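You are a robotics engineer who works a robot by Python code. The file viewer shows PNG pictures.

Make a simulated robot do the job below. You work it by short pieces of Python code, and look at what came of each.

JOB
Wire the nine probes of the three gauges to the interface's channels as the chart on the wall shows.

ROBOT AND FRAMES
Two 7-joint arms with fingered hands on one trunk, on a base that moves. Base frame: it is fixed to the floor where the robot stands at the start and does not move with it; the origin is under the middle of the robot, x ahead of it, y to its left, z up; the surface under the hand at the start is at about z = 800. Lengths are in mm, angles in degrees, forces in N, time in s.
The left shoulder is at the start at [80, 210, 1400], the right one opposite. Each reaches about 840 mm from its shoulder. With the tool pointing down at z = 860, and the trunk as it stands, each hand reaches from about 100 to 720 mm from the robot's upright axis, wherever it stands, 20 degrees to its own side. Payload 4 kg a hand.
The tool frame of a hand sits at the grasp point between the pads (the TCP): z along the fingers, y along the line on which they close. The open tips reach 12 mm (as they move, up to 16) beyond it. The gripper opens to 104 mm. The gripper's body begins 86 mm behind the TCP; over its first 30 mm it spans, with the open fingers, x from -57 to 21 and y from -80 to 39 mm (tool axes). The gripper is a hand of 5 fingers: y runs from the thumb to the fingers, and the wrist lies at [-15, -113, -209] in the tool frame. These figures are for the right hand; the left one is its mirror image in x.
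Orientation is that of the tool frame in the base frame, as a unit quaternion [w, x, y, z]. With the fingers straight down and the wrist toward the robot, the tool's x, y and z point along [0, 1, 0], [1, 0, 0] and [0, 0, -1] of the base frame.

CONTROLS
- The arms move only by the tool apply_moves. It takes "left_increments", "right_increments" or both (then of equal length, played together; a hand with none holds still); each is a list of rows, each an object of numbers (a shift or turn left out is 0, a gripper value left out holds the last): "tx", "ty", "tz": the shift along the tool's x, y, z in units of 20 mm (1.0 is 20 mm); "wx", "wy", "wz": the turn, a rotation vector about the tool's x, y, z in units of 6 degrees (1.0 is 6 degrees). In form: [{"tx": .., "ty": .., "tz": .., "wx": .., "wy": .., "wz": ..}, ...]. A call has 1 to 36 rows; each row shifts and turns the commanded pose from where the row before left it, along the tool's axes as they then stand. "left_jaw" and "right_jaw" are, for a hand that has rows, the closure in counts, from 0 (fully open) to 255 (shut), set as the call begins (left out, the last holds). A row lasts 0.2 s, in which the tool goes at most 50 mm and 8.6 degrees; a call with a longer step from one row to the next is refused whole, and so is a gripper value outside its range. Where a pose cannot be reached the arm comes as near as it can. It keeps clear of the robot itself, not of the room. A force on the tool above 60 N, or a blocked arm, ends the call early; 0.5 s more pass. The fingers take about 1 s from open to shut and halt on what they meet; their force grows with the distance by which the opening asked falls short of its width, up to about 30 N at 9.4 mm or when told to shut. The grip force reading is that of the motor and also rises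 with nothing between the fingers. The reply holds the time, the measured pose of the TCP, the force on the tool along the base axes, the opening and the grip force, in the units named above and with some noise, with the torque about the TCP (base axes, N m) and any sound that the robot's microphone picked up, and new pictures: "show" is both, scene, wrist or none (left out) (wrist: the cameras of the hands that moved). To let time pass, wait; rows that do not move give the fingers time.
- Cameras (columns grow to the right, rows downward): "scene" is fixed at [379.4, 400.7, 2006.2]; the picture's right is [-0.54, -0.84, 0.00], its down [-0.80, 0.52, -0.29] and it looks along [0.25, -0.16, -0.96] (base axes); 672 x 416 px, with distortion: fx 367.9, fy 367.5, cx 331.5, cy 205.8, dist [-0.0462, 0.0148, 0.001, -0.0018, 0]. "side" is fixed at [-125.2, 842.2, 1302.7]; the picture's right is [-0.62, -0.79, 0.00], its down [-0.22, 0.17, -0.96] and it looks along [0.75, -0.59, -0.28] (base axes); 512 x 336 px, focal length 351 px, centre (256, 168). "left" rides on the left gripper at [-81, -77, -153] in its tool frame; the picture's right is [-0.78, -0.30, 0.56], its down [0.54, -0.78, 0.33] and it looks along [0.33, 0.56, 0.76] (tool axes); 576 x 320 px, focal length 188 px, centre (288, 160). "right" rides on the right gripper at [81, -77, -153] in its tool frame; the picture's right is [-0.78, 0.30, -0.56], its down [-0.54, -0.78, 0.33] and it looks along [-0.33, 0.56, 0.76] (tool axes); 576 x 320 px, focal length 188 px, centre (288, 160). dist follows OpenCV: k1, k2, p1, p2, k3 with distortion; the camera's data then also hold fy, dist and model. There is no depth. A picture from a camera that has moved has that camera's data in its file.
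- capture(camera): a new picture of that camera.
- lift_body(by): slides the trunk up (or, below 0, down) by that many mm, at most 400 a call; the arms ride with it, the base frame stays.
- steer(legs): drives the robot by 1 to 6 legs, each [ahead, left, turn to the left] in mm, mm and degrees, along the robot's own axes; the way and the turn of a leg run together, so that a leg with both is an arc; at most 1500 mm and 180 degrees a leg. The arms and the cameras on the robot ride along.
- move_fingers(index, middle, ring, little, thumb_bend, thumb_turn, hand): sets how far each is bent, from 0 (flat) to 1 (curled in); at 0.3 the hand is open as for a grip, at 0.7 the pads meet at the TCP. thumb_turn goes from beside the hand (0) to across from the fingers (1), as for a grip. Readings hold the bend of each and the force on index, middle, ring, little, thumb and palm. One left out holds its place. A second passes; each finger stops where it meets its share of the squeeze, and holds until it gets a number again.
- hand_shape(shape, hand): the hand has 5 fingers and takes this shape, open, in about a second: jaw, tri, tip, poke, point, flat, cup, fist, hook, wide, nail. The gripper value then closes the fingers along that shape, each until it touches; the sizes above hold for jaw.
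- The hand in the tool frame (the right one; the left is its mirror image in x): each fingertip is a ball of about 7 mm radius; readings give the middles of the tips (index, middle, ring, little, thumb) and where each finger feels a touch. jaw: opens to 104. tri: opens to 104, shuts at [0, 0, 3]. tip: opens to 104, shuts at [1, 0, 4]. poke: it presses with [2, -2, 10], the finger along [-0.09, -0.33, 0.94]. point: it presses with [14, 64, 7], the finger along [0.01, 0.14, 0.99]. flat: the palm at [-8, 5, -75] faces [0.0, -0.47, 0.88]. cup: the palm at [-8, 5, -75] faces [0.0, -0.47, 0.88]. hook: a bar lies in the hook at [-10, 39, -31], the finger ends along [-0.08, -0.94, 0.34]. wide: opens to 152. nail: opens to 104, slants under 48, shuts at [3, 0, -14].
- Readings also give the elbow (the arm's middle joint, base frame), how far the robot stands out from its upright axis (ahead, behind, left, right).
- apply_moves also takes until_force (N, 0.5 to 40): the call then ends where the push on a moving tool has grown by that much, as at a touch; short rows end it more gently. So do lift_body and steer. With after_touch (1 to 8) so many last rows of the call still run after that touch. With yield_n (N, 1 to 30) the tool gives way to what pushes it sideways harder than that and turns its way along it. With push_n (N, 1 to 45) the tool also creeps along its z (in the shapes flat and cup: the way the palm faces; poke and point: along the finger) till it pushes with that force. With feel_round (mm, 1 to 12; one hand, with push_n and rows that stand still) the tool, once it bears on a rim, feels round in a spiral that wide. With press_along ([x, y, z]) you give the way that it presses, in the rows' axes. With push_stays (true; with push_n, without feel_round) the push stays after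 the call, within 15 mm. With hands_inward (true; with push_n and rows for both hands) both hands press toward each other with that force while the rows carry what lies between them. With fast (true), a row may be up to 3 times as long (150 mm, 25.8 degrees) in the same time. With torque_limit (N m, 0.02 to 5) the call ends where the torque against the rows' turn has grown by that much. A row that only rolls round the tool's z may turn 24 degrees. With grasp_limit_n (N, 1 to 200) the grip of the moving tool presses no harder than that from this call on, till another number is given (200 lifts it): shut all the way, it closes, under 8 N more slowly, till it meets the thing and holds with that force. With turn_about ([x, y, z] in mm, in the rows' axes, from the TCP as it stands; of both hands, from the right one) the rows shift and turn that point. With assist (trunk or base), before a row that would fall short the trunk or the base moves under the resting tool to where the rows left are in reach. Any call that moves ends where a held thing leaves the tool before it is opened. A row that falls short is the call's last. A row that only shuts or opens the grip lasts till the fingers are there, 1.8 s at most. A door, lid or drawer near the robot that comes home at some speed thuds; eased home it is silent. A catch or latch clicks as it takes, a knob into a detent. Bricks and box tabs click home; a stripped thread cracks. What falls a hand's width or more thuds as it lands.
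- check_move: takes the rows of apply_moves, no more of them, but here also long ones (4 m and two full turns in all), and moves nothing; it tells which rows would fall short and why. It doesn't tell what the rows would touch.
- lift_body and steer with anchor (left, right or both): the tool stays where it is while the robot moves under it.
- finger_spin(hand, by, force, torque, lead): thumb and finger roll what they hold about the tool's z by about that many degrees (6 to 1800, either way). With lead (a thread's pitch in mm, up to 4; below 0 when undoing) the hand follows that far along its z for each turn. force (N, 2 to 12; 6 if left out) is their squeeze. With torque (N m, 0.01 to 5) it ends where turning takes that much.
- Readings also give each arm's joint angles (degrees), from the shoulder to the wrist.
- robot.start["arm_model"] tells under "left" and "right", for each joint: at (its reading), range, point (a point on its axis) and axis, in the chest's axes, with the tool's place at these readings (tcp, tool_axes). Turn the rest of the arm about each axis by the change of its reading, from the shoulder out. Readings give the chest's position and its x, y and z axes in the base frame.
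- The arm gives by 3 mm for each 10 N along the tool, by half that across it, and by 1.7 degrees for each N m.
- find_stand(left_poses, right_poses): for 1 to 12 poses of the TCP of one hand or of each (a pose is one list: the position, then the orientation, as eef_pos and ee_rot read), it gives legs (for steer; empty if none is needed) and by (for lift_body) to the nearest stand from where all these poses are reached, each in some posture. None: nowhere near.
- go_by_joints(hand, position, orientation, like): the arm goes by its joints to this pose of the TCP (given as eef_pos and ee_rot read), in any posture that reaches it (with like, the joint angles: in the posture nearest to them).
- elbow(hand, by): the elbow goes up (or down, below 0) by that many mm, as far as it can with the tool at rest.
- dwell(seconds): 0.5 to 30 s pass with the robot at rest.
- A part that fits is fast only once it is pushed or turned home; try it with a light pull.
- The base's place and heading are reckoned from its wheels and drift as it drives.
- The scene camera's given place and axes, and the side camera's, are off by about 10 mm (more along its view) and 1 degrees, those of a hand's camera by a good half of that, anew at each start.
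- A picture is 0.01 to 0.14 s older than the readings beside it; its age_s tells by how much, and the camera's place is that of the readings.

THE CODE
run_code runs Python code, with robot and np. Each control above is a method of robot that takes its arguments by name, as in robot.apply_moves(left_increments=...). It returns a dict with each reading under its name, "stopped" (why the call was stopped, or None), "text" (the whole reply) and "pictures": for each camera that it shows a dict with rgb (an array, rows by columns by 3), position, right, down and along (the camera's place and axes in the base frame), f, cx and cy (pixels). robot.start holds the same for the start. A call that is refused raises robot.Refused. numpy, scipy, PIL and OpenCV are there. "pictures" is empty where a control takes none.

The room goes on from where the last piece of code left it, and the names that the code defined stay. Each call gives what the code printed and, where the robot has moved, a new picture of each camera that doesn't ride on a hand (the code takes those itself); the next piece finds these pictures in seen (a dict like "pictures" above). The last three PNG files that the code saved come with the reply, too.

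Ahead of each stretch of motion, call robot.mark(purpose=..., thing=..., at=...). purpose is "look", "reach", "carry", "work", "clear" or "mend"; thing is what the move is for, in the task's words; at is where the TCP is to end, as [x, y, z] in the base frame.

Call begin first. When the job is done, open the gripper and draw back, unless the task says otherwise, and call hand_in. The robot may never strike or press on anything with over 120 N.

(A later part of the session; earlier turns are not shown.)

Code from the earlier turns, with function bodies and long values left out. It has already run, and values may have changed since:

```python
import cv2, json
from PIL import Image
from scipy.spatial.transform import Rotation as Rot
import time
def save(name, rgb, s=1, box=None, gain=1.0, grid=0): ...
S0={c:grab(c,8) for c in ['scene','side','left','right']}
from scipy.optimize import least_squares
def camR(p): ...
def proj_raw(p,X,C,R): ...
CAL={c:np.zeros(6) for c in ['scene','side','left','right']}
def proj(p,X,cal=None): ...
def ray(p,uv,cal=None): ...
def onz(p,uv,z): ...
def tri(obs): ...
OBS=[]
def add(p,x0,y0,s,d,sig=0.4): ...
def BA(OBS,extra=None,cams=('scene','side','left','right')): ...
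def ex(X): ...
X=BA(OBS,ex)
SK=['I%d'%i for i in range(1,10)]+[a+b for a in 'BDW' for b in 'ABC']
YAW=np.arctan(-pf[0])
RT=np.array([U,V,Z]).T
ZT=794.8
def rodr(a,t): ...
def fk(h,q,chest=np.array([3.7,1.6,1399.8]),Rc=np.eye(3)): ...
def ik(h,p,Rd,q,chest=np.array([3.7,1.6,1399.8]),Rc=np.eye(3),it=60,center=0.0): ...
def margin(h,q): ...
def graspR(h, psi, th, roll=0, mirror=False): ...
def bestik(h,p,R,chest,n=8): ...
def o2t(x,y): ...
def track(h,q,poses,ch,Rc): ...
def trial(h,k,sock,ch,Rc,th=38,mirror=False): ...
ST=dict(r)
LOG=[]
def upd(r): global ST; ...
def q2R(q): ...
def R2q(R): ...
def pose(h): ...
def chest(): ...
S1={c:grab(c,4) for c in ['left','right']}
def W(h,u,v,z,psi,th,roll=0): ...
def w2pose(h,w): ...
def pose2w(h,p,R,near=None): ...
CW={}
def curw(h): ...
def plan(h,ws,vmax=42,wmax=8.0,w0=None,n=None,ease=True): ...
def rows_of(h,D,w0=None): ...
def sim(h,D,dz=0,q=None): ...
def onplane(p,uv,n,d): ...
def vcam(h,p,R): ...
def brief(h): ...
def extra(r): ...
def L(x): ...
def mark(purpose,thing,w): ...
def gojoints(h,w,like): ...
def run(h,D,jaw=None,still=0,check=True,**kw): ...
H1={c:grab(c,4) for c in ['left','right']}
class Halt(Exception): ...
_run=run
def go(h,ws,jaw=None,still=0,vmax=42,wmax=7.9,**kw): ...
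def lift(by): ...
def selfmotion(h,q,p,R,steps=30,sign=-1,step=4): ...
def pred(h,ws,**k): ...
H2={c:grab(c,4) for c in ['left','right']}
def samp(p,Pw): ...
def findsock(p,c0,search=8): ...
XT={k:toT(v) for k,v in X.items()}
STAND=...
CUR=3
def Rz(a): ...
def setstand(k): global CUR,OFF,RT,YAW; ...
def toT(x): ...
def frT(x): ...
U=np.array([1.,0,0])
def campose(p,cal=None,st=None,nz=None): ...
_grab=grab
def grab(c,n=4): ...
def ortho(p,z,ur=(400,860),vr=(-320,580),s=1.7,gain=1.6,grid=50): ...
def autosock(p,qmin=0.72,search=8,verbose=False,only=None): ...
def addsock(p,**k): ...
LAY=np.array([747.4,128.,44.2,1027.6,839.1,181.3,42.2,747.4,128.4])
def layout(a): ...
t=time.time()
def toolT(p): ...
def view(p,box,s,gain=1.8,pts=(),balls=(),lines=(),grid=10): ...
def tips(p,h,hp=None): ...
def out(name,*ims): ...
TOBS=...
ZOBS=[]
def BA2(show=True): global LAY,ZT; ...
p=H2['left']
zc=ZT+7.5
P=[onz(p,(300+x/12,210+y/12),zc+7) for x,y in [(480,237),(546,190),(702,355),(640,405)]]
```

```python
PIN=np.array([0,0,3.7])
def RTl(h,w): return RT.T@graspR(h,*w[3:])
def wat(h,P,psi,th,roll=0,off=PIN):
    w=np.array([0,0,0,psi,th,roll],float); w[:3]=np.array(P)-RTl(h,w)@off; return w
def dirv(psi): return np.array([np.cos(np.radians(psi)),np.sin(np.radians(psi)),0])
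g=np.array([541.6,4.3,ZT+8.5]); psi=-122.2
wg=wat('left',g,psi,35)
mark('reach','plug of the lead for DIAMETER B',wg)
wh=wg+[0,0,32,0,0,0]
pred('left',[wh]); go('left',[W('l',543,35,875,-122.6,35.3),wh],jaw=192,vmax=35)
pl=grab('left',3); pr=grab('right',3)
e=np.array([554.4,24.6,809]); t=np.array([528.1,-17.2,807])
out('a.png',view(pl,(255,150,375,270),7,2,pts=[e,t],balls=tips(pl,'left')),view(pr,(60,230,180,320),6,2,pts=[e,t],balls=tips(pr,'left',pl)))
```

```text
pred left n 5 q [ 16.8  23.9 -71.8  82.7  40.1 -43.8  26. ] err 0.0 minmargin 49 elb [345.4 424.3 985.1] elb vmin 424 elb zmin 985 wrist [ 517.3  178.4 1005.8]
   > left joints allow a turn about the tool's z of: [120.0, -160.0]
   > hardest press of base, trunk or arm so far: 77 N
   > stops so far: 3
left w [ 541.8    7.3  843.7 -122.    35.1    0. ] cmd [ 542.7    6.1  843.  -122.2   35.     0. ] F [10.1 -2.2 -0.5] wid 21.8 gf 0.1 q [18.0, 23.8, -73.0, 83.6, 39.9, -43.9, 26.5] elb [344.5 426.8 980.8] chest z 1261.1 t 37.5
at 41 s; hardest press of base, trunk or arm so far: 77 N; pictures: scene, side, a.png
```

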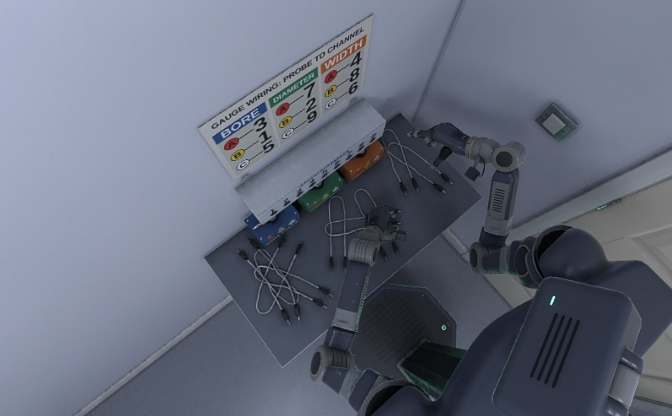

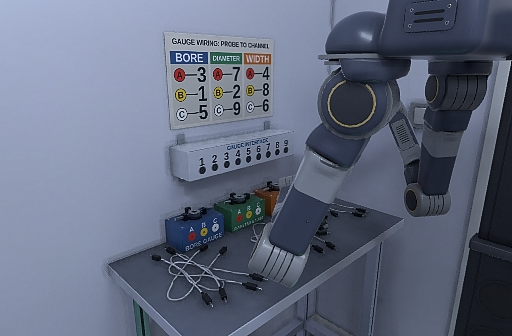

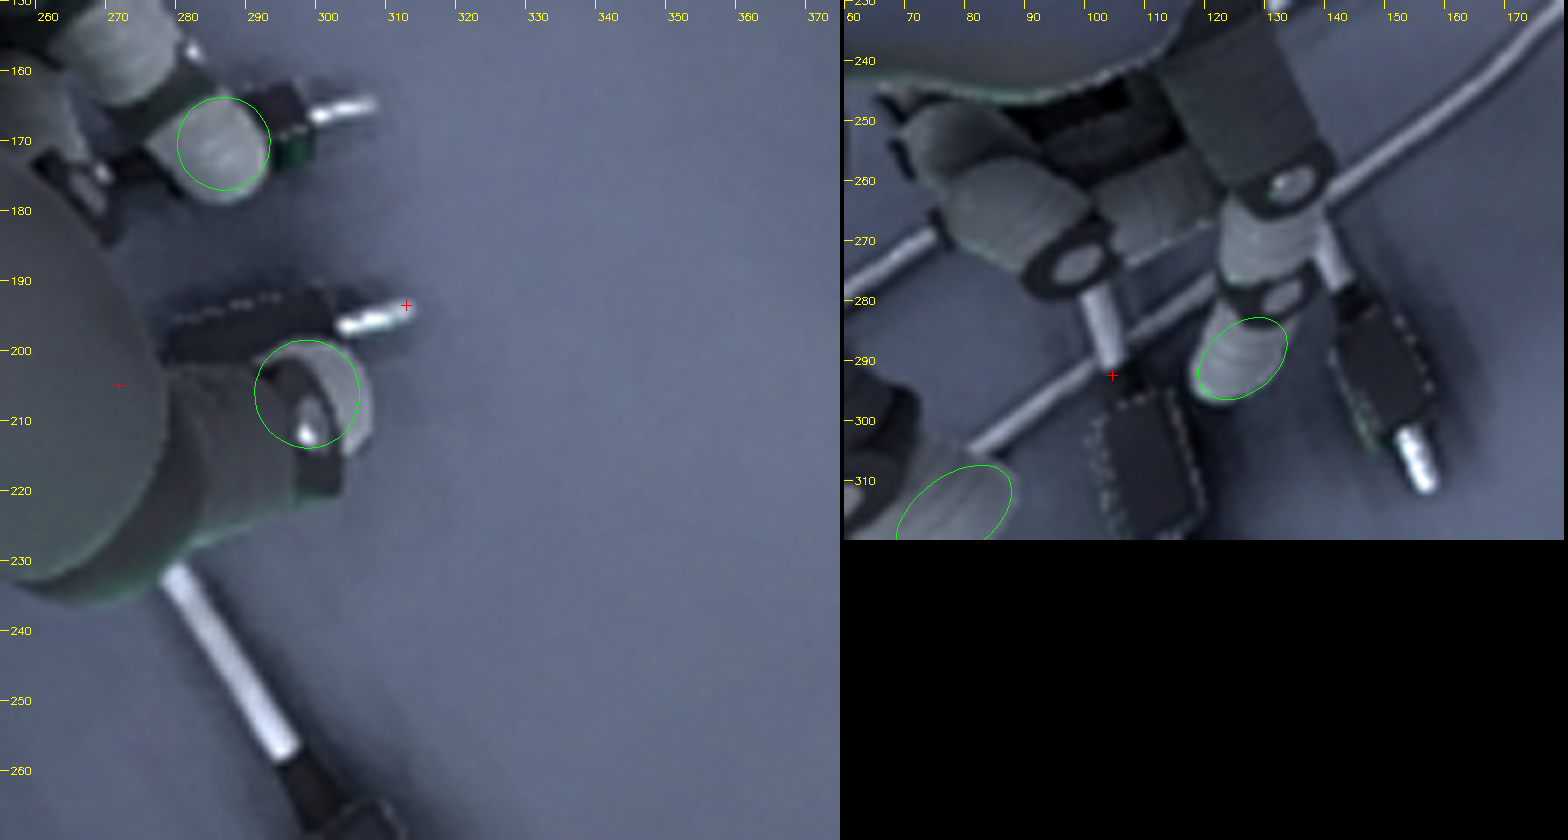

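```python
def FT(h): return np.array(ST[h+'_force'])@RT
def brief(h):
    w=curw(h)
    print(h,'w',w,'dcmd',w-CW[h],'F',FT(h),'wid',ST[h+'_width'],'gf',ST[h+'_grasp_force'],'q',np.round(ST[h+'_joint angles']).astype(int),'elb',np.round(toT(np.array(ST[h+'_elbow']))).astype(int),'cz',ST['chest position'][2])
def extra(r):
    skip=('time','left_','right_','trunk travel','robot x','stands out','chest','hardest press','stops so far','left joints allow','right joints allow')
    for l in r['text'].split('\n'):
        if not l.startswith(skip): print('   >',l)
CW['left']=curw('left')
D=np.array([wg+[0,0,z,0,0,0] for z in [22,13,7,4,2,0.5,-1,-2.5,-4]])
r=_run('left',D,until_force=2.5)
print(r['text'])
t,R=pose('left'); print([toT(t+R@np.array(x)) for x in ST['left_fingertips']])
pl=grab('left',3); pr=grab('right',3)
out('a.png',view(pl,(255,140,345,230),7,2,balls=tips(pl,'left')),view(pr,(60,230,180,320),6,2,balls=tips(pr,'left',pl)))
```

```text
> stopped in row 8 (left hand): the force on the tool changed by as much as was asked; the commanded pose now lies on the row's line, as far along as the tool got
left w [ 543.3    6.4  813.1 -122.2   34.7   -0.1] dcmd [0. 0. 0. 0. 0. 0.] F [ 0.3 -0.2 -0.5] wid 29.7 gf 0.1 q [ 17  24 -75  78  41 -39  24] elb [345 429 982] cz 1259.2
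time: 46.3
left_eef_pos: [529.3, 64.0, 813.1]
left_ee_rot: [0.157, 0.81, 0.505, -0.254]
left_force: [0.3, -0.2, -0.5]
left_wrist_torque: [0.0, 0.02, 0.02]
left_width: 29.7
left_grasp_force: 0.1
left_shape: tip
left_bend: [0.6, 0.93, 0.95, 0.96, 0.59, 1.0]
left_finger forces: [0.0, 0.1, 0.0, 0.1, 0.1, 0.0]
left_fingertips: [[0.5, 19.4, 2.3], [8.7, -4.5, -47.0], [26.1, -7.4, -55.2], [36.8, -7.9, -61.2], [0.2, -20.9, 2.0]]
left_joint angles: [17.2, 23.7, -74.6, 78.4, 41.2, -38.9, 24.4]
left_elbow: [288.3, 463.7, 981.9]
right_eef_pos: [632.7, -66.1, 1039.5]
right_ee_rot: [0.01, 0.613, 0.751, 0.245]
right_force: [0.9, -0.3, -1.5]
right_wrist_torque: [0.01, 0.0, 0.01]
right_width: 96.9
right_grasp_force: 0.0
right_shape: tip
right_bend: [0.31, 0.93, 0.95, 0.96, 0.33, 0.97]
right_finger forces: [0.0, 0.1, 0.0, 0.0, 0.0, 0.1]
right_fingertips: [[0.8, 56.9, 2.2], [-9.3, -3.6, -47.0], [-24.9, -7.2, -55.1], [-36.2, -8.2, -61.5], [-0.8, -58.7, 2.0]]
right_joint angles: [45.9, 15.8, -7.9, 115.3, 48.9, -85.7, -19.2]
right_elbow: [279.4, -59.4, 966.6]
left joints allow a turn about the tool's z of: [100.0, -150.0]
trunk travel left (down, up): [-635.0, 205.0]
robot x, y, heading: [131.1, 182.4, 6.3]
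stands out: [536.0, 270.0, 334.0, 439.0]
chest position: [134.9, 181.2, 1259.2]
chest axes: [[0.9944, 0.1057, -0.0021], [-0.1057, 0.9944, 0.0007], [0.0021, -0.0005, 1.0]]
hardest press of base, trunk or arm so far: 77 N
stops so far: 3
stopped in row 8 (left hand): the force on the tool changed by as much as was asked; the commanded pose now lies on the row's line, as far along as the tool got
[array([559.3,  -4.7, 810.9]), array([557.6,  37.5, 846.8]), array([565.3,  55.1, 843.6]), array([571.4,  65.7, 842.4]), array([525.1,  16.7, 811.4])]
at 50 s; hardest press of base, trunk or arm so far: 77 N; pictures: scene, side, a.png
```

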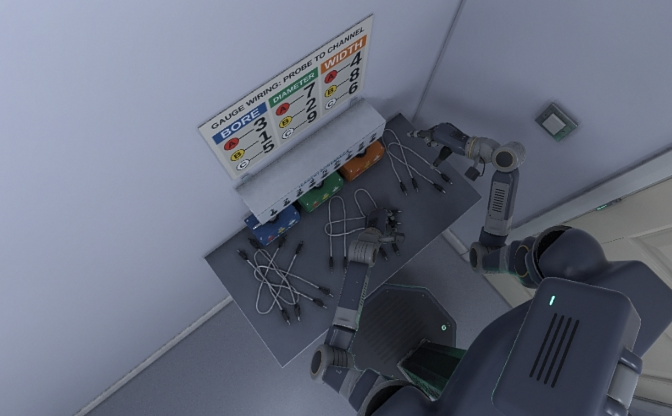

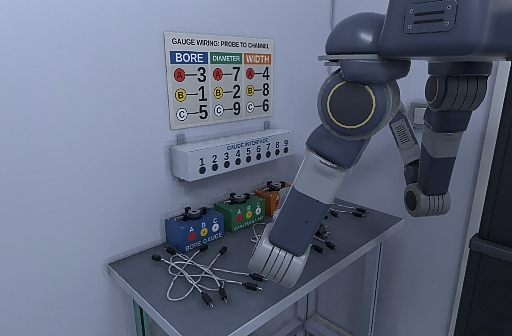

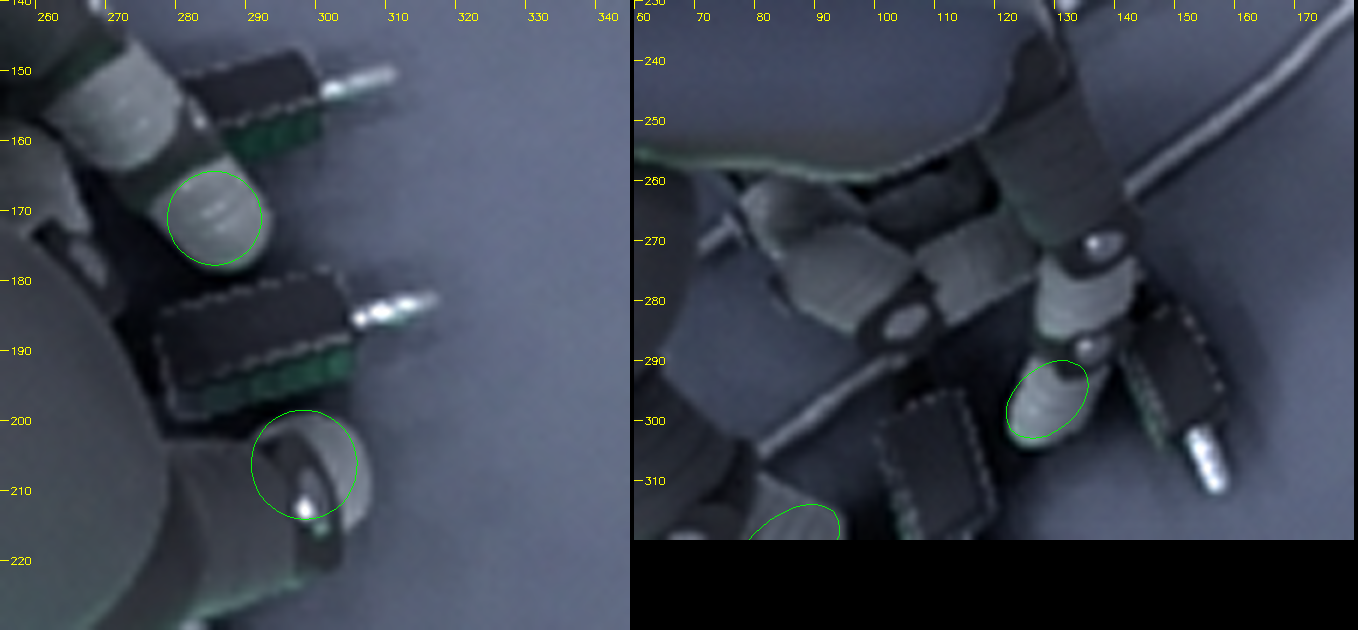

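```python
w=CW['left'].copy(); w[2]=811.8
r=_run('left',np.array([w]),jaw=255,still=4)
print(ST['left_fingertips'],ST['left_finger forces'])
mark('carry','plug of the lead for DIAMETER B',wat('left',XT['DB']-[45,0,0],0,35))
go('left',[CW['left']+[0,0,30,0,0,0]],vmax=16)
print(ST['left_fingertips'],ST['left_finger forces'])
pl=grab('left',3); pr=grab('right',3)
out('a.png',view(pl,(255,140,345,230),7,2,balls=tips(pl,'left')),view(pr,(60,230,180,320),6,2,balls=tips(pr,'left',pl)))
```

```text
left w [ 543.9    7.4  812.4 -122.2   34.7   -0.1] dcmd [0.6 0.9 0.6 0.  0.  0. ] F [-0.4  0.3  2.3] wid 7.6 gf 13.2 q [ 17  24 -75  78  42 -39  24] elb [345 429 982] cz 1259.2
[[-1.7, 10.0, 4.4], [8.6, -2.7, -52.3], [24.8, -7.2, -60.0], [36.3, -7.8, -65.9], [-1.8, -12.5, 2.7]] [24.1, 0.1, 0.0, 0.0, 25.9, 0.0]
left w [ 542.9    7.3  841.  -122.2   34.7   -0.1] dcmd [-0.4  0.8 -0.8  0.   0.   0. ] F [ 0.4 -0.3  0.5] wid 7.8 gf 13.2 q [ 18  24 -73  83  39 -44  27] elb [350 426 982] cz 1259.2
[[-2.8, 9.4, 4.1], [8.3, -2.1, -59.0], [25.3, -4.0, -65.6], [37.2, -6.3, -71.0], [-0.7, -11.4, 3.0]] [11.6, 0.0, 0.1, 0.0, 11.6, 0.0]
at 60 s; hardest press of base, trunk or arm so far: 77 N; pictures: scene, side, a.png
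```

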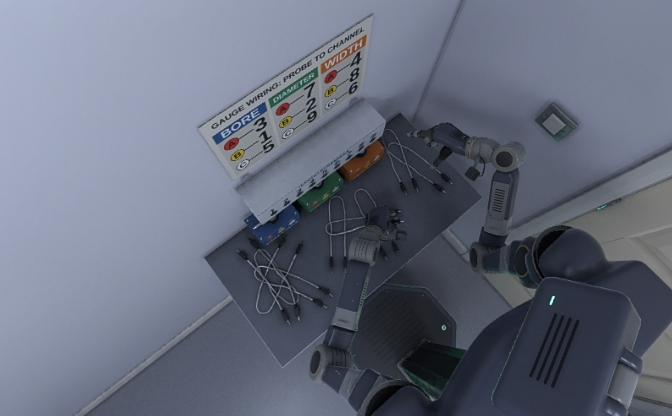

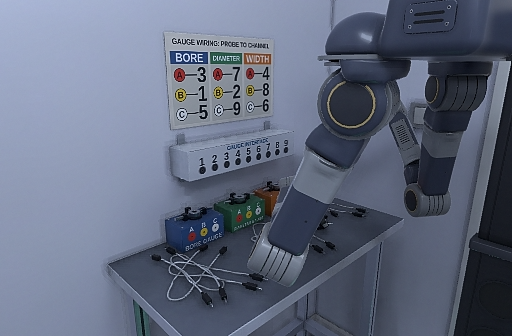

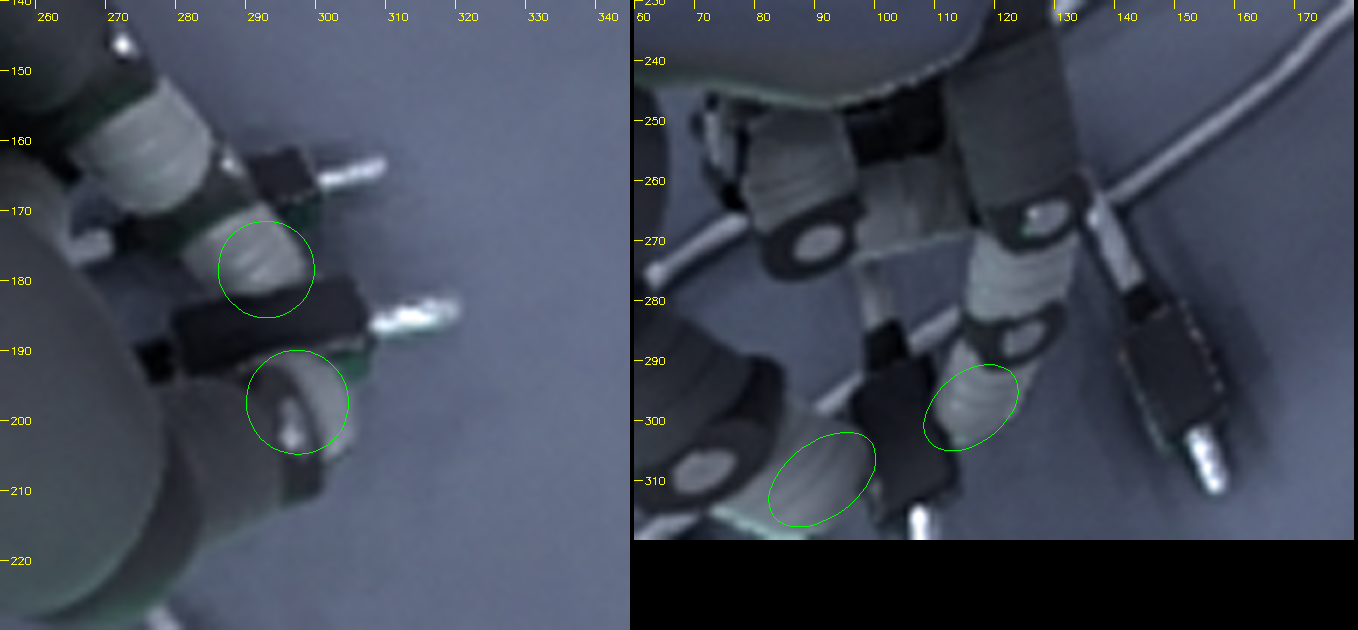

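```python
def intool(p,uv,y=0.,hp=None):
    C,d=ray(p,uv); t,R=toolT(hp or p); c=R.T@(C-t); e=R.T@d; return c+e*(y-c[1])/e[1]
tipL=intool(pl,(320.5,184),-1); baseL=intool(pl,(308,186),-1); exitL=intool(pl,(274,191.5),-1)
print(tipL,baseL,exitL, np.degrees(np.arctan2(tipL[2]-exitL[2],-(tipL[0]-exitL[0]))))
wpre=wat('left',XT['DB']-[12,0,0],0,35,off=tipL); print(wpre)
ws=[W('l',590,50,880,-85,35),W('l',665,112,865,-18,35),wpre]
pred('left',ws); go('left',ws)
pl=grab('left',4); pr=grab('right',4)
def around(p,P,s=8,wx=45,wy=35,**k):
    c=proj(p,P)[0]; H_,W_=p['rgb'].shape[:2]; x0=int(np.clip(c[0]-wx,0,W_-2*wx)); y0=int(np.clip(c[1]-wy,0,H_-2*wy)); return view(p,(x0,y0,x0+2*wx,y0+2*wy),s,**k)
t,R=toolT(pl); tp=t+R@tipL
out('a.png',around(pl,tp,pts=[tp,XT['DB']]),around(pr,tp,12,30,24,pts=[tp,XT['DB']]))
autosock(pl,verbose=True); autosock(pr,verbose=True);
```

```text
[-20.1  -1.   26.7] [-10.5  -1.   15.3] [ 13.   -1.  -12.5] 49.78448645830115
[703.8 129.  853.8   0.   35.    0. ]
 pred left n 17 q [-41.9  42.6 -13.   42.6 -38.9 -96.4 152.3] err 0.0 minmargin 18 elb [ 383.6  250.  1025.7] elb vmin 250 elb zmin 964 wrist [ 571.6   15.6 1016.5]
left w [704.3 129.4 851.3  -0.   35.3  -0.1] dcmd [ 0.4  0.3 -2.5 -0.   0.3 -0.1] F [-0.  -0.2  0.8] wid 8.7 gf 14.0 q [ -33   45  -37   43  -21 -100  159] elb [ 416  273 1034] cz 1259.1
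left DA(-2.0 1.1) DB(-1.7 0.6) DC(-1.6 0.7)
right I1(-2.7 0.4) I2(-2.6 0.4) I3(-1.9 0.3) I4(-1.9 0.3) I5(-1.8 0.3) I6(-2.0 0.3) I7(-1.8 0.3) I8(-1.6 0.3) I9(-1.8 0.3) BA(-3.2 0.8) DC(-2.2 0.1) WC(-2.3 -0.5)
at 71 s; hardest press of base, trunk or arm so far: 77 N; pictures: scene, side, a.png
```

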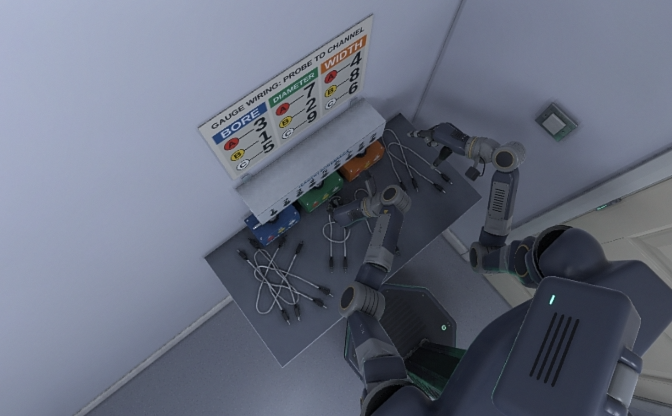

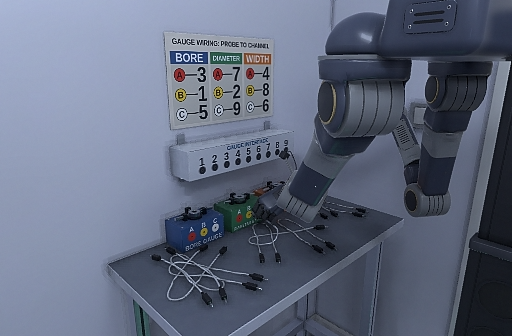

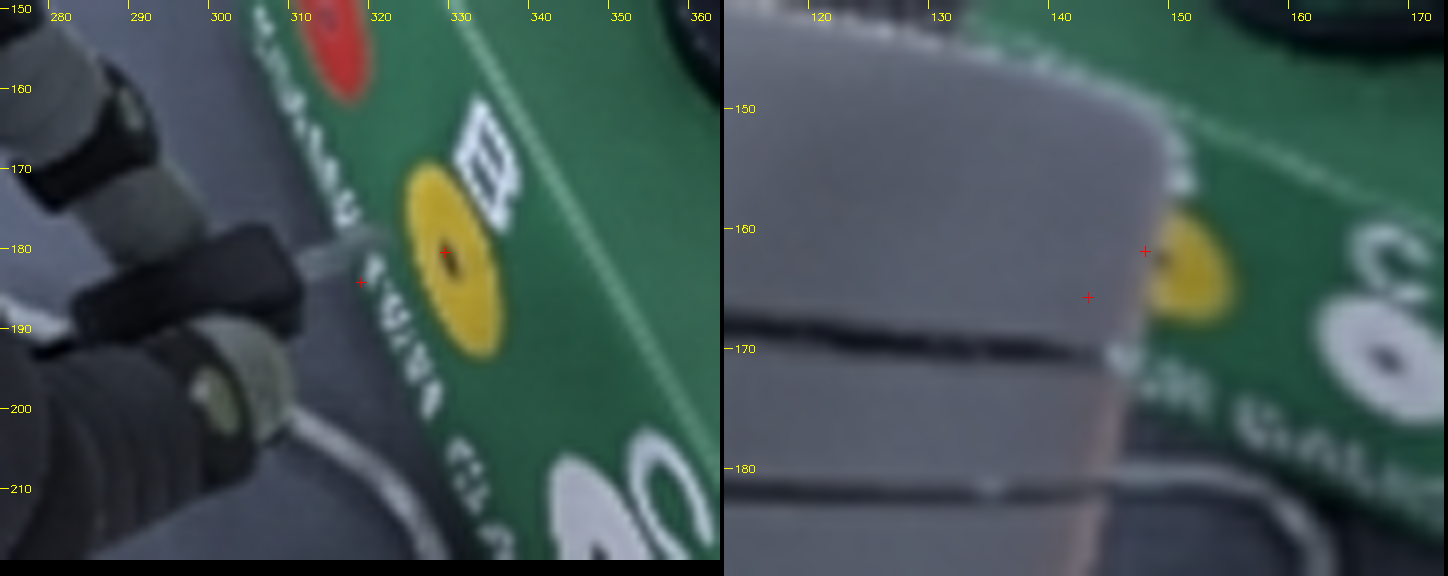

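```python
r=robot.capture(camera='left'); print(list(r.keys()))
print(ST['left_fingertips'],ST['left_finger forces'],[k for k in ST if 'touch' in k])
print([l for l in LOG[-1].split('\n') if 'touch' in l])
ps=grab('side',8); pc=grab('scene',8)
out('a.png',around(ps,tp,16,20,16,pts=[tp,XT['DB']],gain=1.6),around(pc,tp,16,20,16,pts=[tp,XT['DB']]))
out('b.png',view(pl,(270,160,345,215),16,2.8))
```

```text
['stopped', 'text', 'taken', 'pictures']
[[-4.9, 8.7, 4.4], [8.3, -2.1, -59.0], [25.3, -4.0, -65.6], [37.2, -6.3, -71.0], [-7.3, -13.0, 3.5]] [12.6, 0.0, 0.0, 0.0, 12.6, 0.0] ['right_touch', 'left_touch']
['left_touch: [[-5.8, 4.0, 3.0], -, -, -, [-5.9, -8.2, 4.0]]']
at 81 s; hardest press of base, trunk or arm so far: 77 N; pictures: a.png, b.png
```

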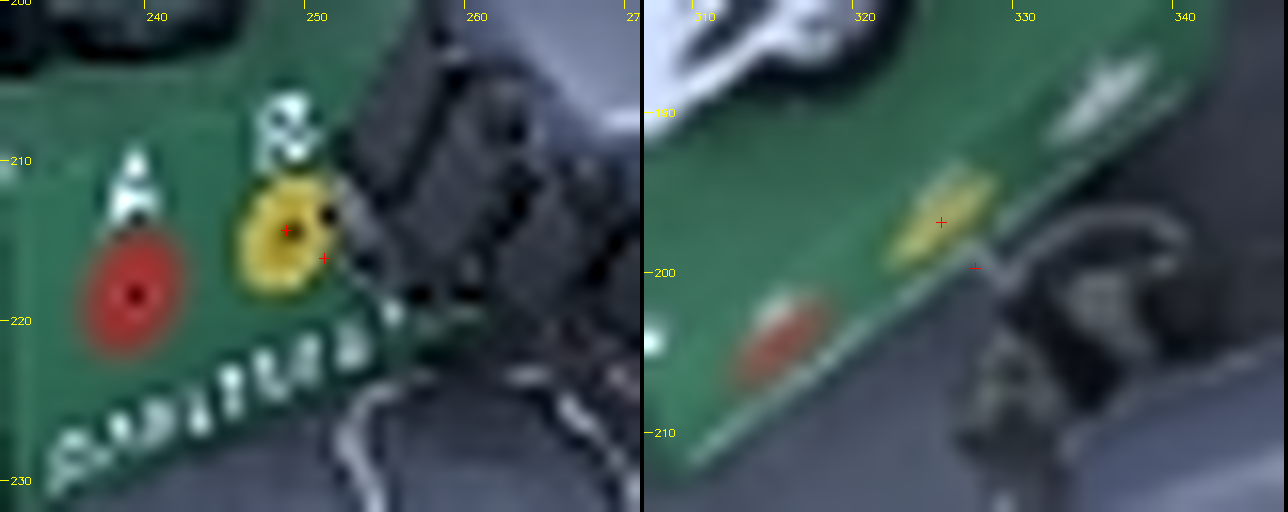

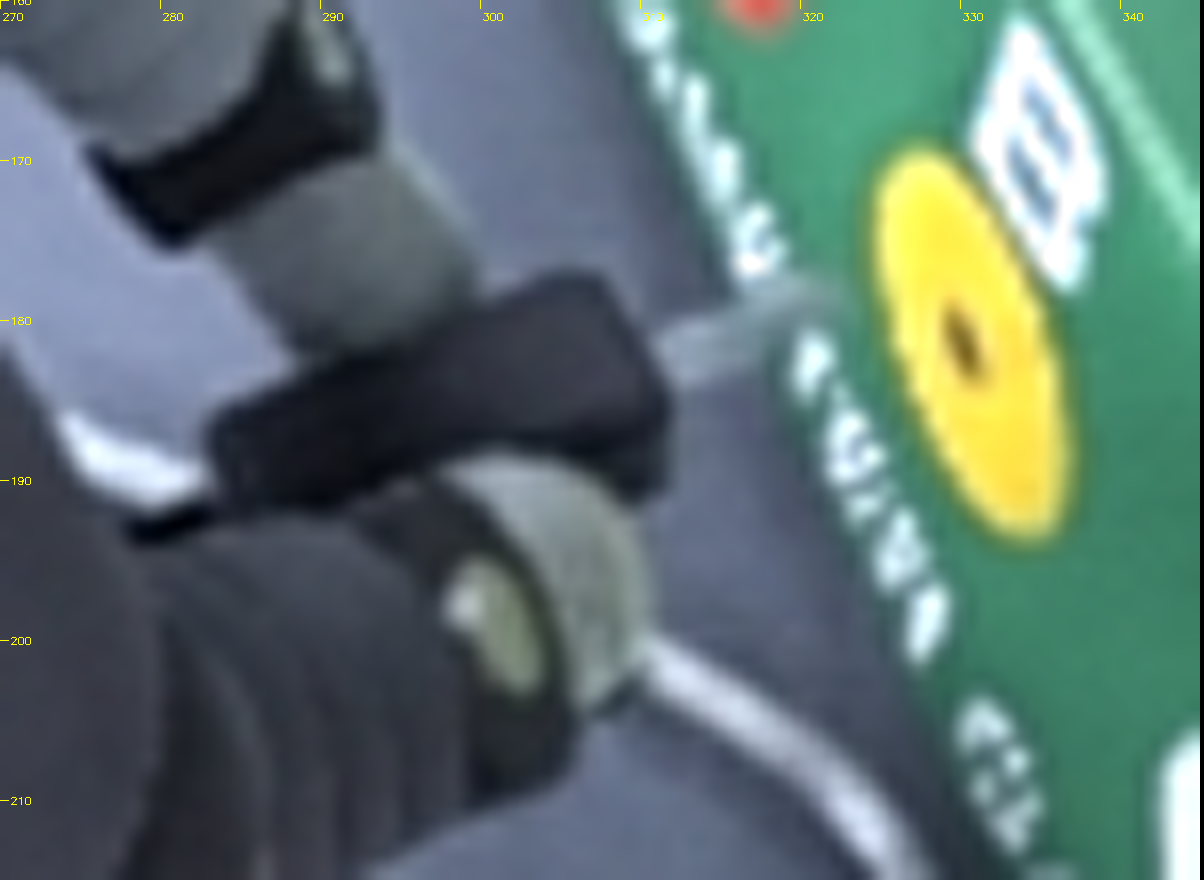

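```python
pl2=grab('left',4)
out('b.png',view(pl,(270,160,345,215),9,2.8),view(pl2,(270,160,345,215),9,2.8))
def reltri(obs,k):
    # obs: (pic, uv of point, uv of socket k); each picture is shifted so that the socket falls on its model place
    return tri([(p,np.array(a)-np.array(b)+proj(p,XT[k])[0]) for p,a,b in obs])
T=reltri([(pl,(322.3,177.7),(330.2,181.7)),(ps,(251.5,213.3),(249.25,214.4))],'DB'); print(T-XT['DB'])
t,R=toolT(pl); d=XT['DB']-onplane(pl,(330.2,181.7),U,747.5); print(d)
for nm,P in [('touch',t+d+R@np.array([-5.85,-2.1,3.5]))]: print(nm,P-XT['DB'],T-P,np.linalg.norm(T-P))
for l in LOG[-4:]: print([x for x in l.split('\n') if 'left_touch' in x or 'left_fingertips' in x or 'left_bend' in x])
```

```text
[-10.7   1.7   8.7]
[0.1 1.4 0. ]
touch [-36.4   0.7   8.3] [25.7  1.   0.3] 25.763000976303005
['left_bend: [0.6, 0.93, 0.95, 0.96, 0.59, 1.0]', 'left_fingertips: [[0.5, 19.4, 2.3], [8.7, -4.5, -47.0], [26.1, -7.4, -55.2], [36.8, -7.9, -61.2], [0.2, -20.9, 2.0]]']
['left_bend: [0.68, 0.96, 0.98, 1.0, 0.66, 1.0]', 'left_fingertips: [[-1.7, 10.0, 4.4], [8.6, -2.7, -52.3], [24.8, -7.2, -60.0], [36.3, -7.8, -65.9], [-1.8, -12.5, 2.7]]', 'left_touch: [[-1.4, 5.8, 4.0], -, -, -, [-1.1, -7.0, 3.2]]']
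['left_bend: [0.67, 1.0, 1.0, 1.0, 0.66, 1.0]', 'left_fingertips: [[-2.8, 9.4, 4.1], [8.3, -2.1, -59.0], [25.3, -4.0, -65.6], [37.2, -6.3, -71.0], [-0.7, -11.4, 3.0]]', 'left_touch: [[-2.2, 6.2, 3.8], -, -, -, [-1.1, -7.0, 2.3]]']
['left_bend: [0.69, 1.0, 1.0, 1.0, 0.66, 0.98]', 'left_fingertips: [[-4.9, 8.7, 4.4], [8.3, -2.1, -59.0], [25.3, -4.0, -65.6], [37.2, -6.3, -71.0], [-7.3, -13.0, 3.5]]', 'left_touch: [[-5.8, 4.0, 3.0], -, -, -, [-5.9, -8.2, 4.0]]']
at 85 s; hardest press of base, trunk or arm so far: 77 N; pictures: b.png
```

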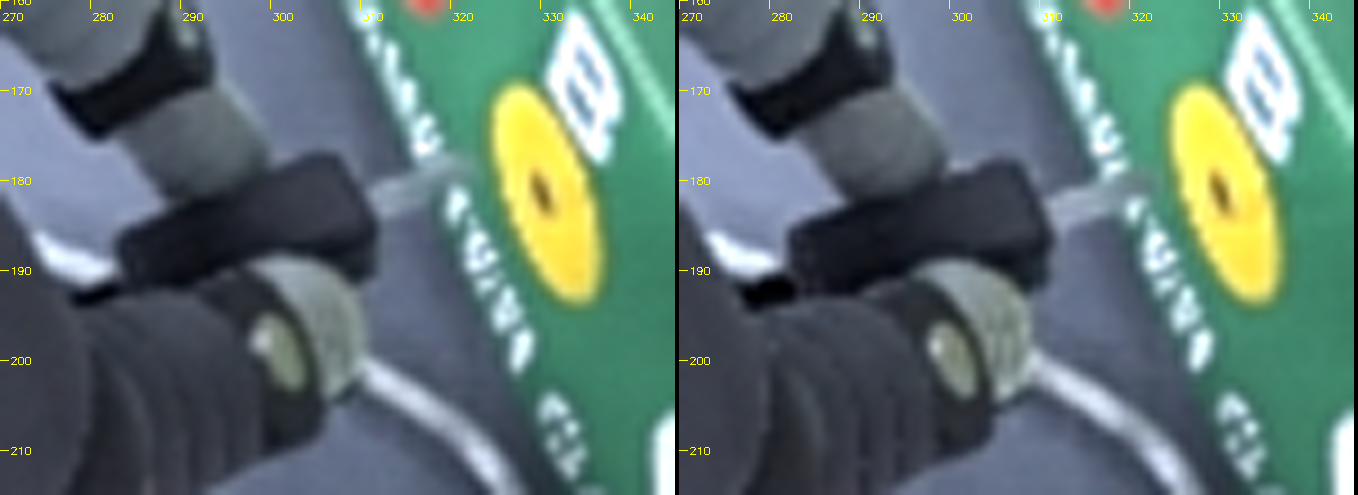

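```python
CW['left']=curw('left')
mark('work','plug into DIAMETER B',CW['left']+[25,0,-8.7,0,0,0])
go('left',[CW['left']+[7,0,-8.7,0,0,0]],vmax=6)
print(ST['left_fingertips'],ST['left_touch'])
pl=grab('left',3); ps=grab('side',4)
out('a.png',around(pl,XT['DB']-[12,0,0],12,32,24,gain=2.6),around(ps,XT['DB'],18,16,16,gain=1.6))
```

```text
left w [710.9 130.3 843.1  -0.2  35.1  -0.2] dcmd [-0.4  0.9  0.5 -0.1 -0.2 -0.1] F [-0.1 -0.5 -0.7] wid 9.0 gf 13.8 q [-34  46 -37  40 -20 -98 160] elb [ 418  273 1041] cz 1259.9
[[-4.9, 8.7, 4.4], [8.3, -2.1, -59.0], [25.3, -4.0, -65.6], [37.2, -6.3, -71.0], [-5.3, -13.2, 3.0]] [[-5.0, 4.8, 3.4], None, None, None, [-4.4, -8.1, 2.8]]
at 91 s; hardest press of base, trunk or arm so far: 77 N; pictures: scene, side, a.png
```

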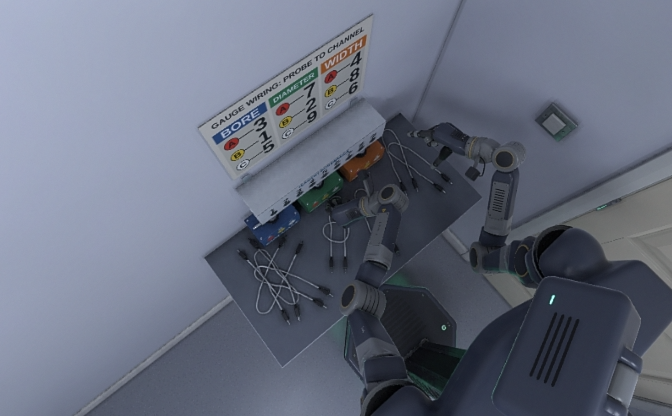

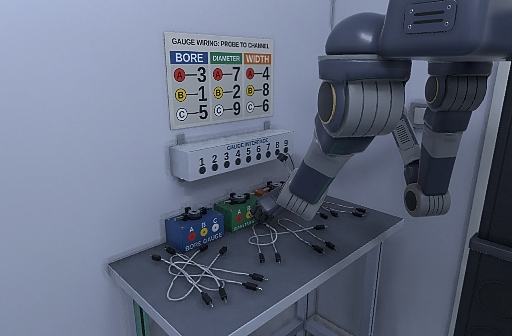

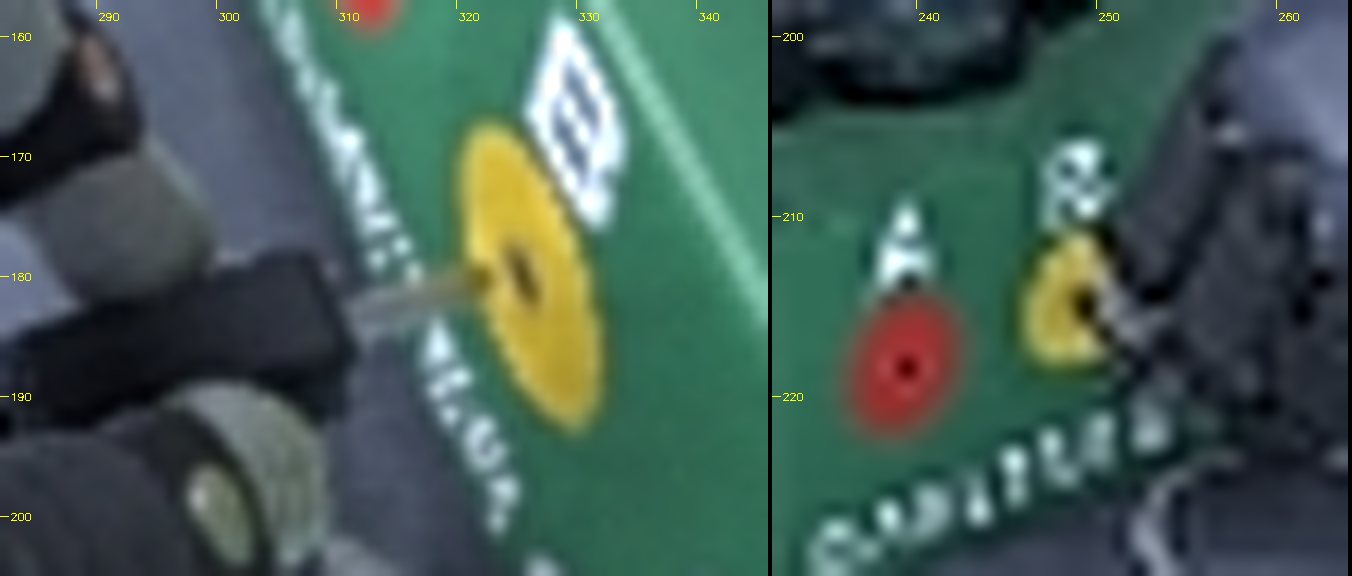

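```python
w0=CW['left'].copy()
D=np.array([w0+[x,-0.7,0,0,0,0] for x in [1.5,3,4.5,6,8,10,12,14,16,18,20]])
r=_run('left',D,until_force=7)
print('travel',curw('left')-w0,ST['left_touch'],ST['left_finger forces'])
pl=grab('left',3); ps=grab('side',4)
out('a.png',around(pl,XT['DB']-[12,0,0],12,32,24,gain=2.6),around(ps,XT['DB'],18,16,16,gain=1.6))
```

```text
> stopped in row 7 (left hand): the force on the tool changed by as much as was asked; the commanded pose now lies on the row's line, as far along as the tool got
left w [716.3 128.4 843.4  -0.   34.9  -0.1] dcmd [0. 0. 0. 0. 0. 0.] F [-1.9  0.4  0.7] wid 7.4 gf 25.4 q [-34  47 -36  37 -20 -97 159] elb [ 421  267 1045] cz 1259.9
travel [ 5.1 -1.   0.8 -0.  -0.4  0. ] [[-2.0, 6.3, 3.2], None, None, None, [-1.4, -8.0, 3.4]] [24.0, 0.0, 0.0, 0.1, 23.8, 0.1]
at 100 s; hardest press of base, trunk or arm so far: 77 N; pictures: scene, side, a.png
```

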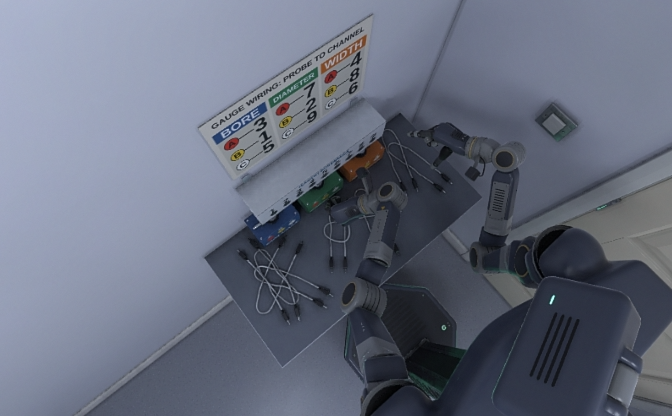

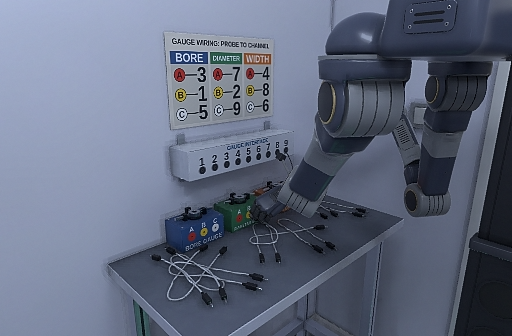

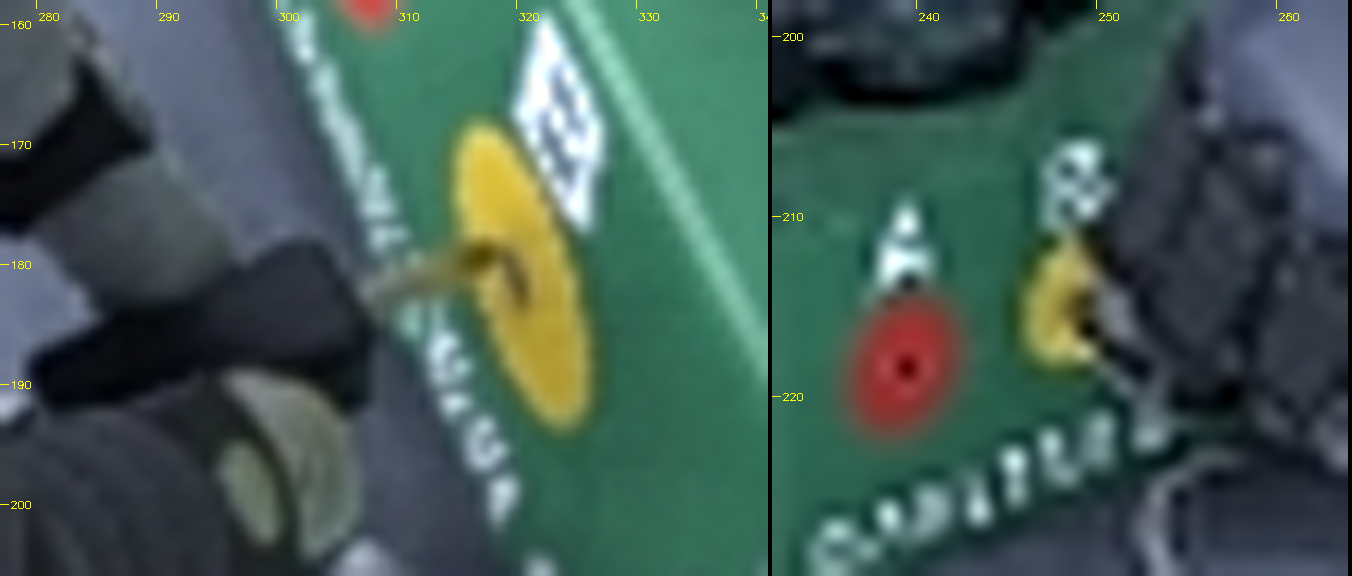

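```python
PICS=[]
_g2=grab
def grab(c,n=3):
    q=_g2(c,n); q['rgb']=q['rgb'].astype(np.float32); PICS.append(q); return q
pl=grab('left',6); ps=grab('side',10)
o=autosock(pl,verbose=True,qmin=0.55)
hole=o['DB'][0] if 'DB' in o else None; print(hole)
def pinch(h):
    tc=ST[h+'_touch']; return (np.array(tc[0])+np.array(tc[4]))/2
t,R=toolT(pl); d=XT['DB']-onplane(pl,hole,U,747.5); Hc=XT['DB']-d
print('d',d,'pinch rel hole',t+R@pinch('left')-Hc)
grid=[[Hc+[0,a,-6],Hc+[0,a,6]] for a in (-6,-3,0,3,6)]+[[Hc+[0,-6,a],Hc+[0,6,a]] for a in (-6,-3,0,3,6)]
b=(275,165,332,200)
out('a.png',view(pl,b,22,2.8,lines=[[Hc,Hc-[45,0,0]]]+grid,grid=5))
Hs=onplane(ps,(249.25,214.4),U,747.5)
out('b.png',view(ps,(240,205,262,227),30,1.6,lines=[[Hs,Hs-[45,0,0]],[Hs+[0,0,-6],Hs+[0,0,6]],[Hs+[0,-6,0],Hs+[0,6,0]]],grid=5),view(S0['side'],(240,205,262,227),30,1.6,lines=[[Hs,Hs-[45,0,0]]],grid=5))
```

```text
left DB(-0.3 -2.3) DC(-0.8 -2.3)
[320.  181.2]
d [0.1 0.4 2.1] pinch rel hole [-27.9  -0.1   0.2]
at 111 s; hardest press of base, trunk or arm so far: 77 N; pictures: a.png, b.png
```

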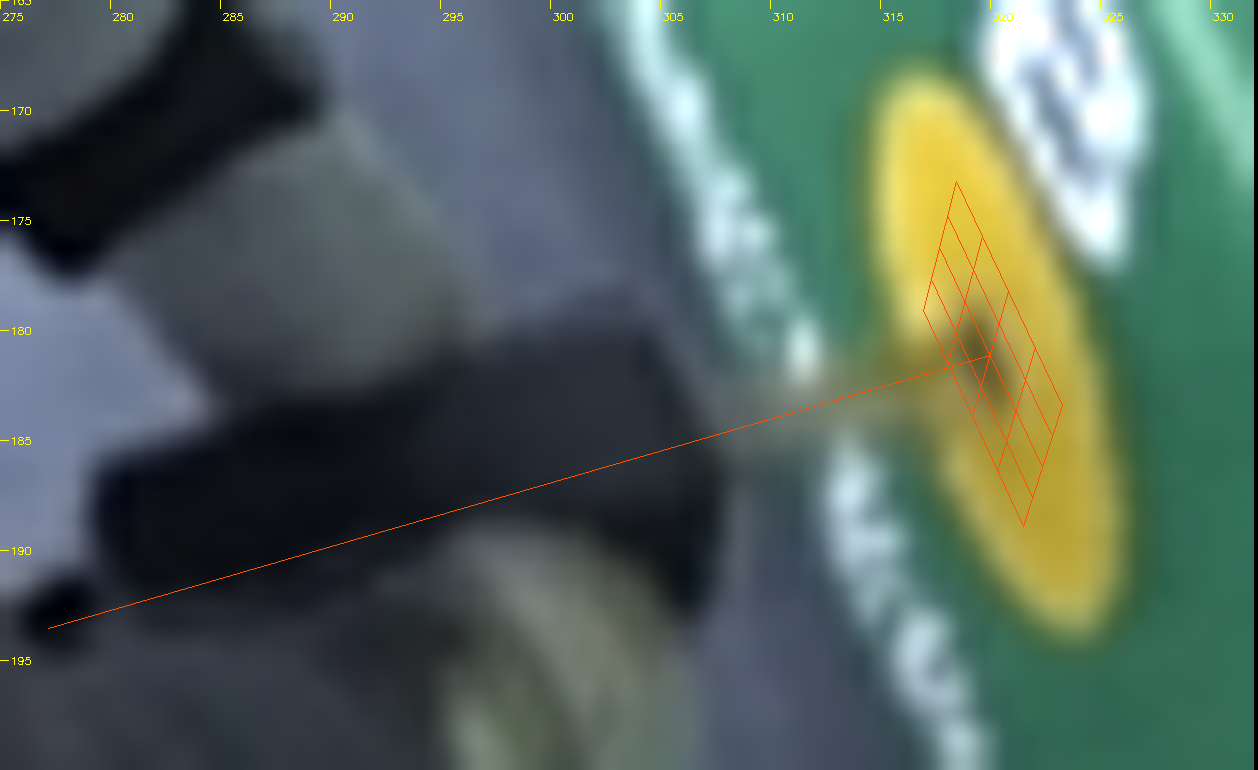

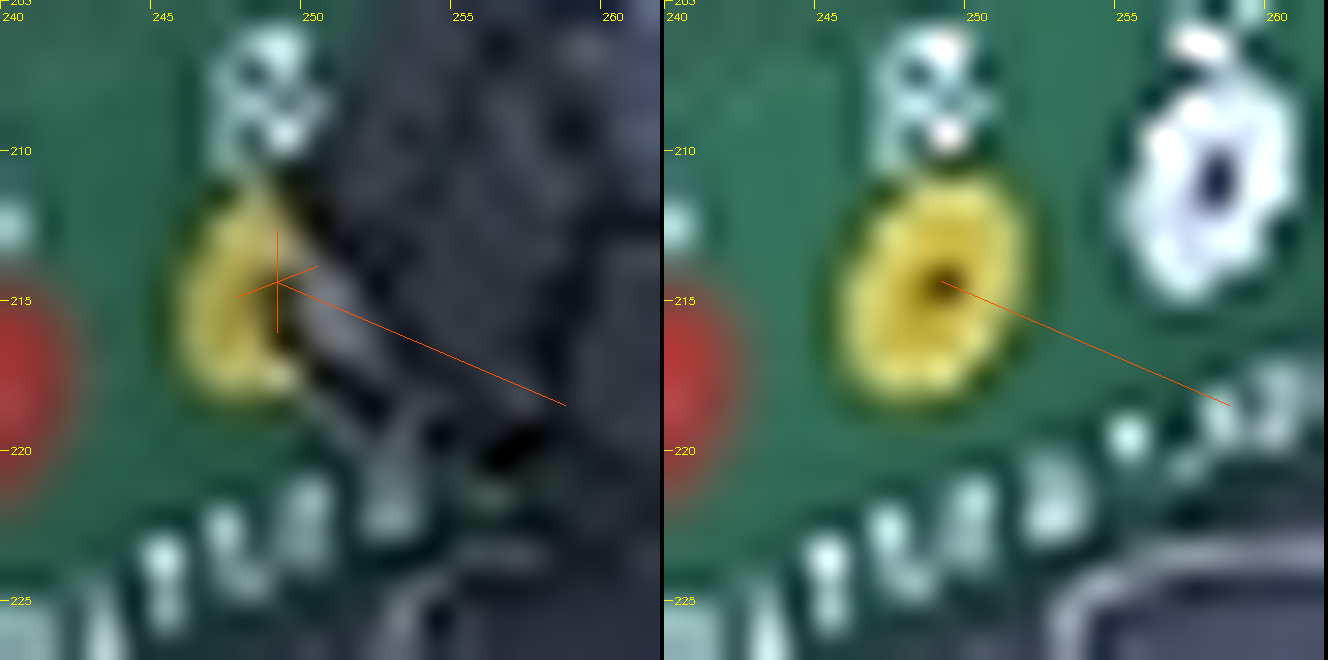

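```python
ims=[view(p,(290,170,330,196),12,2.8,lines=[[Hc,Hc-[45,0,0]]],grid=0) for p in [grab('left',1) for i in range(3)]]
out('a.png',*ims)
print(LOG[-1])
```

```text
time: 96.2
left_eef_pos: [688.6, 203.4, 843.4]
left_ee_rot: [0.3, -0.05, 0.953, 0.015]
left_force: [-1.9, 0.2, 0.7]
left_wrist_torque: [0.02, -0.01, 0.03]
left_width: 7.4
left_grasp_force: 25.4
left_shape: tip
left_bend: [0.69, 1.0, 1.0, 1.0, 0.66, 1.0]
left_finger forces: [24.0, 0.0, 0.0, 0.1, 23.8, 0.1]
left_fingertips: [[-1.0, 9.3, 2.4], [8.3, -2.1, -59.0], [25.3, -4.0, -65.6], [37.2, -6.3, -71.0], [-2.0, -11.7, 3.3]]
left_touch: [[-2.0, 6.3, 3.2], -, -, -, [-1.4, -8.0, 3.4]]
left_joint angles: [-34.1, 47.3, -36.4, 37.4, -20.0, -96.6, 159.3]
left_elbow: [380.0, 310.4, 1044.7]
right_eef_pos: [633.0, -65.6, 1040.2]
right_ee_rot: [0.01, 0.613, 0.751, 0.245]
right_force: [0.0, 0.7, 0.3]
right_wrist_torque: [0.0, -0.01, 0.01]
right_width: 96.9
right_grasp_force: 0.0
right_shape: tip
right_bend: [0.31, 0.93, 0.95, 0.96, 0.33, 0.97]
right_finger forces: [0.0, 0.0, 0.0, 0.1, 0.0, 0.0]
right_fingertips: [[0.8, 56.9, 2.2], [-9.3, -3.6, -47.0], [-24.9, -7.2, -55.1], [-36.2, -8.2, -61.5], [-0.8, -58.7, 2.0]]
right_joint angles: [45.8, 15.8, -7.9, 115.3, 48.8, -85.7, -19.2]
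right_elbow: [279.4, -59.4, 966.6]
left joints allow a turn about the tool's z of: [200.0, -20.0]
trunk travel left (down, up): [-634.0, 206.0]
robot x, y, heading: [131.1, 182.4, 6.3]
stands out: [571.0, 270.0, 298.0, 440.0]
chest position: [135.2, 179.4, 1259.9]
chest axes: [[0.9944, 0.1056, -0.0018], [-0.1056, 0.9944, 0.0013], [0.002, -0.0011, 1.0]]
hardest press of base, trunk or arm so far: 77 N
stops so far: 3
stopped in row 7 (left hand): the force on the tool changed by as much as was asked; the commanded pose now lies on the row's line, as far along as the tool got
at 114 s; hardest press of base, trunk or arm so far: 77 N; pictures: a.png
```

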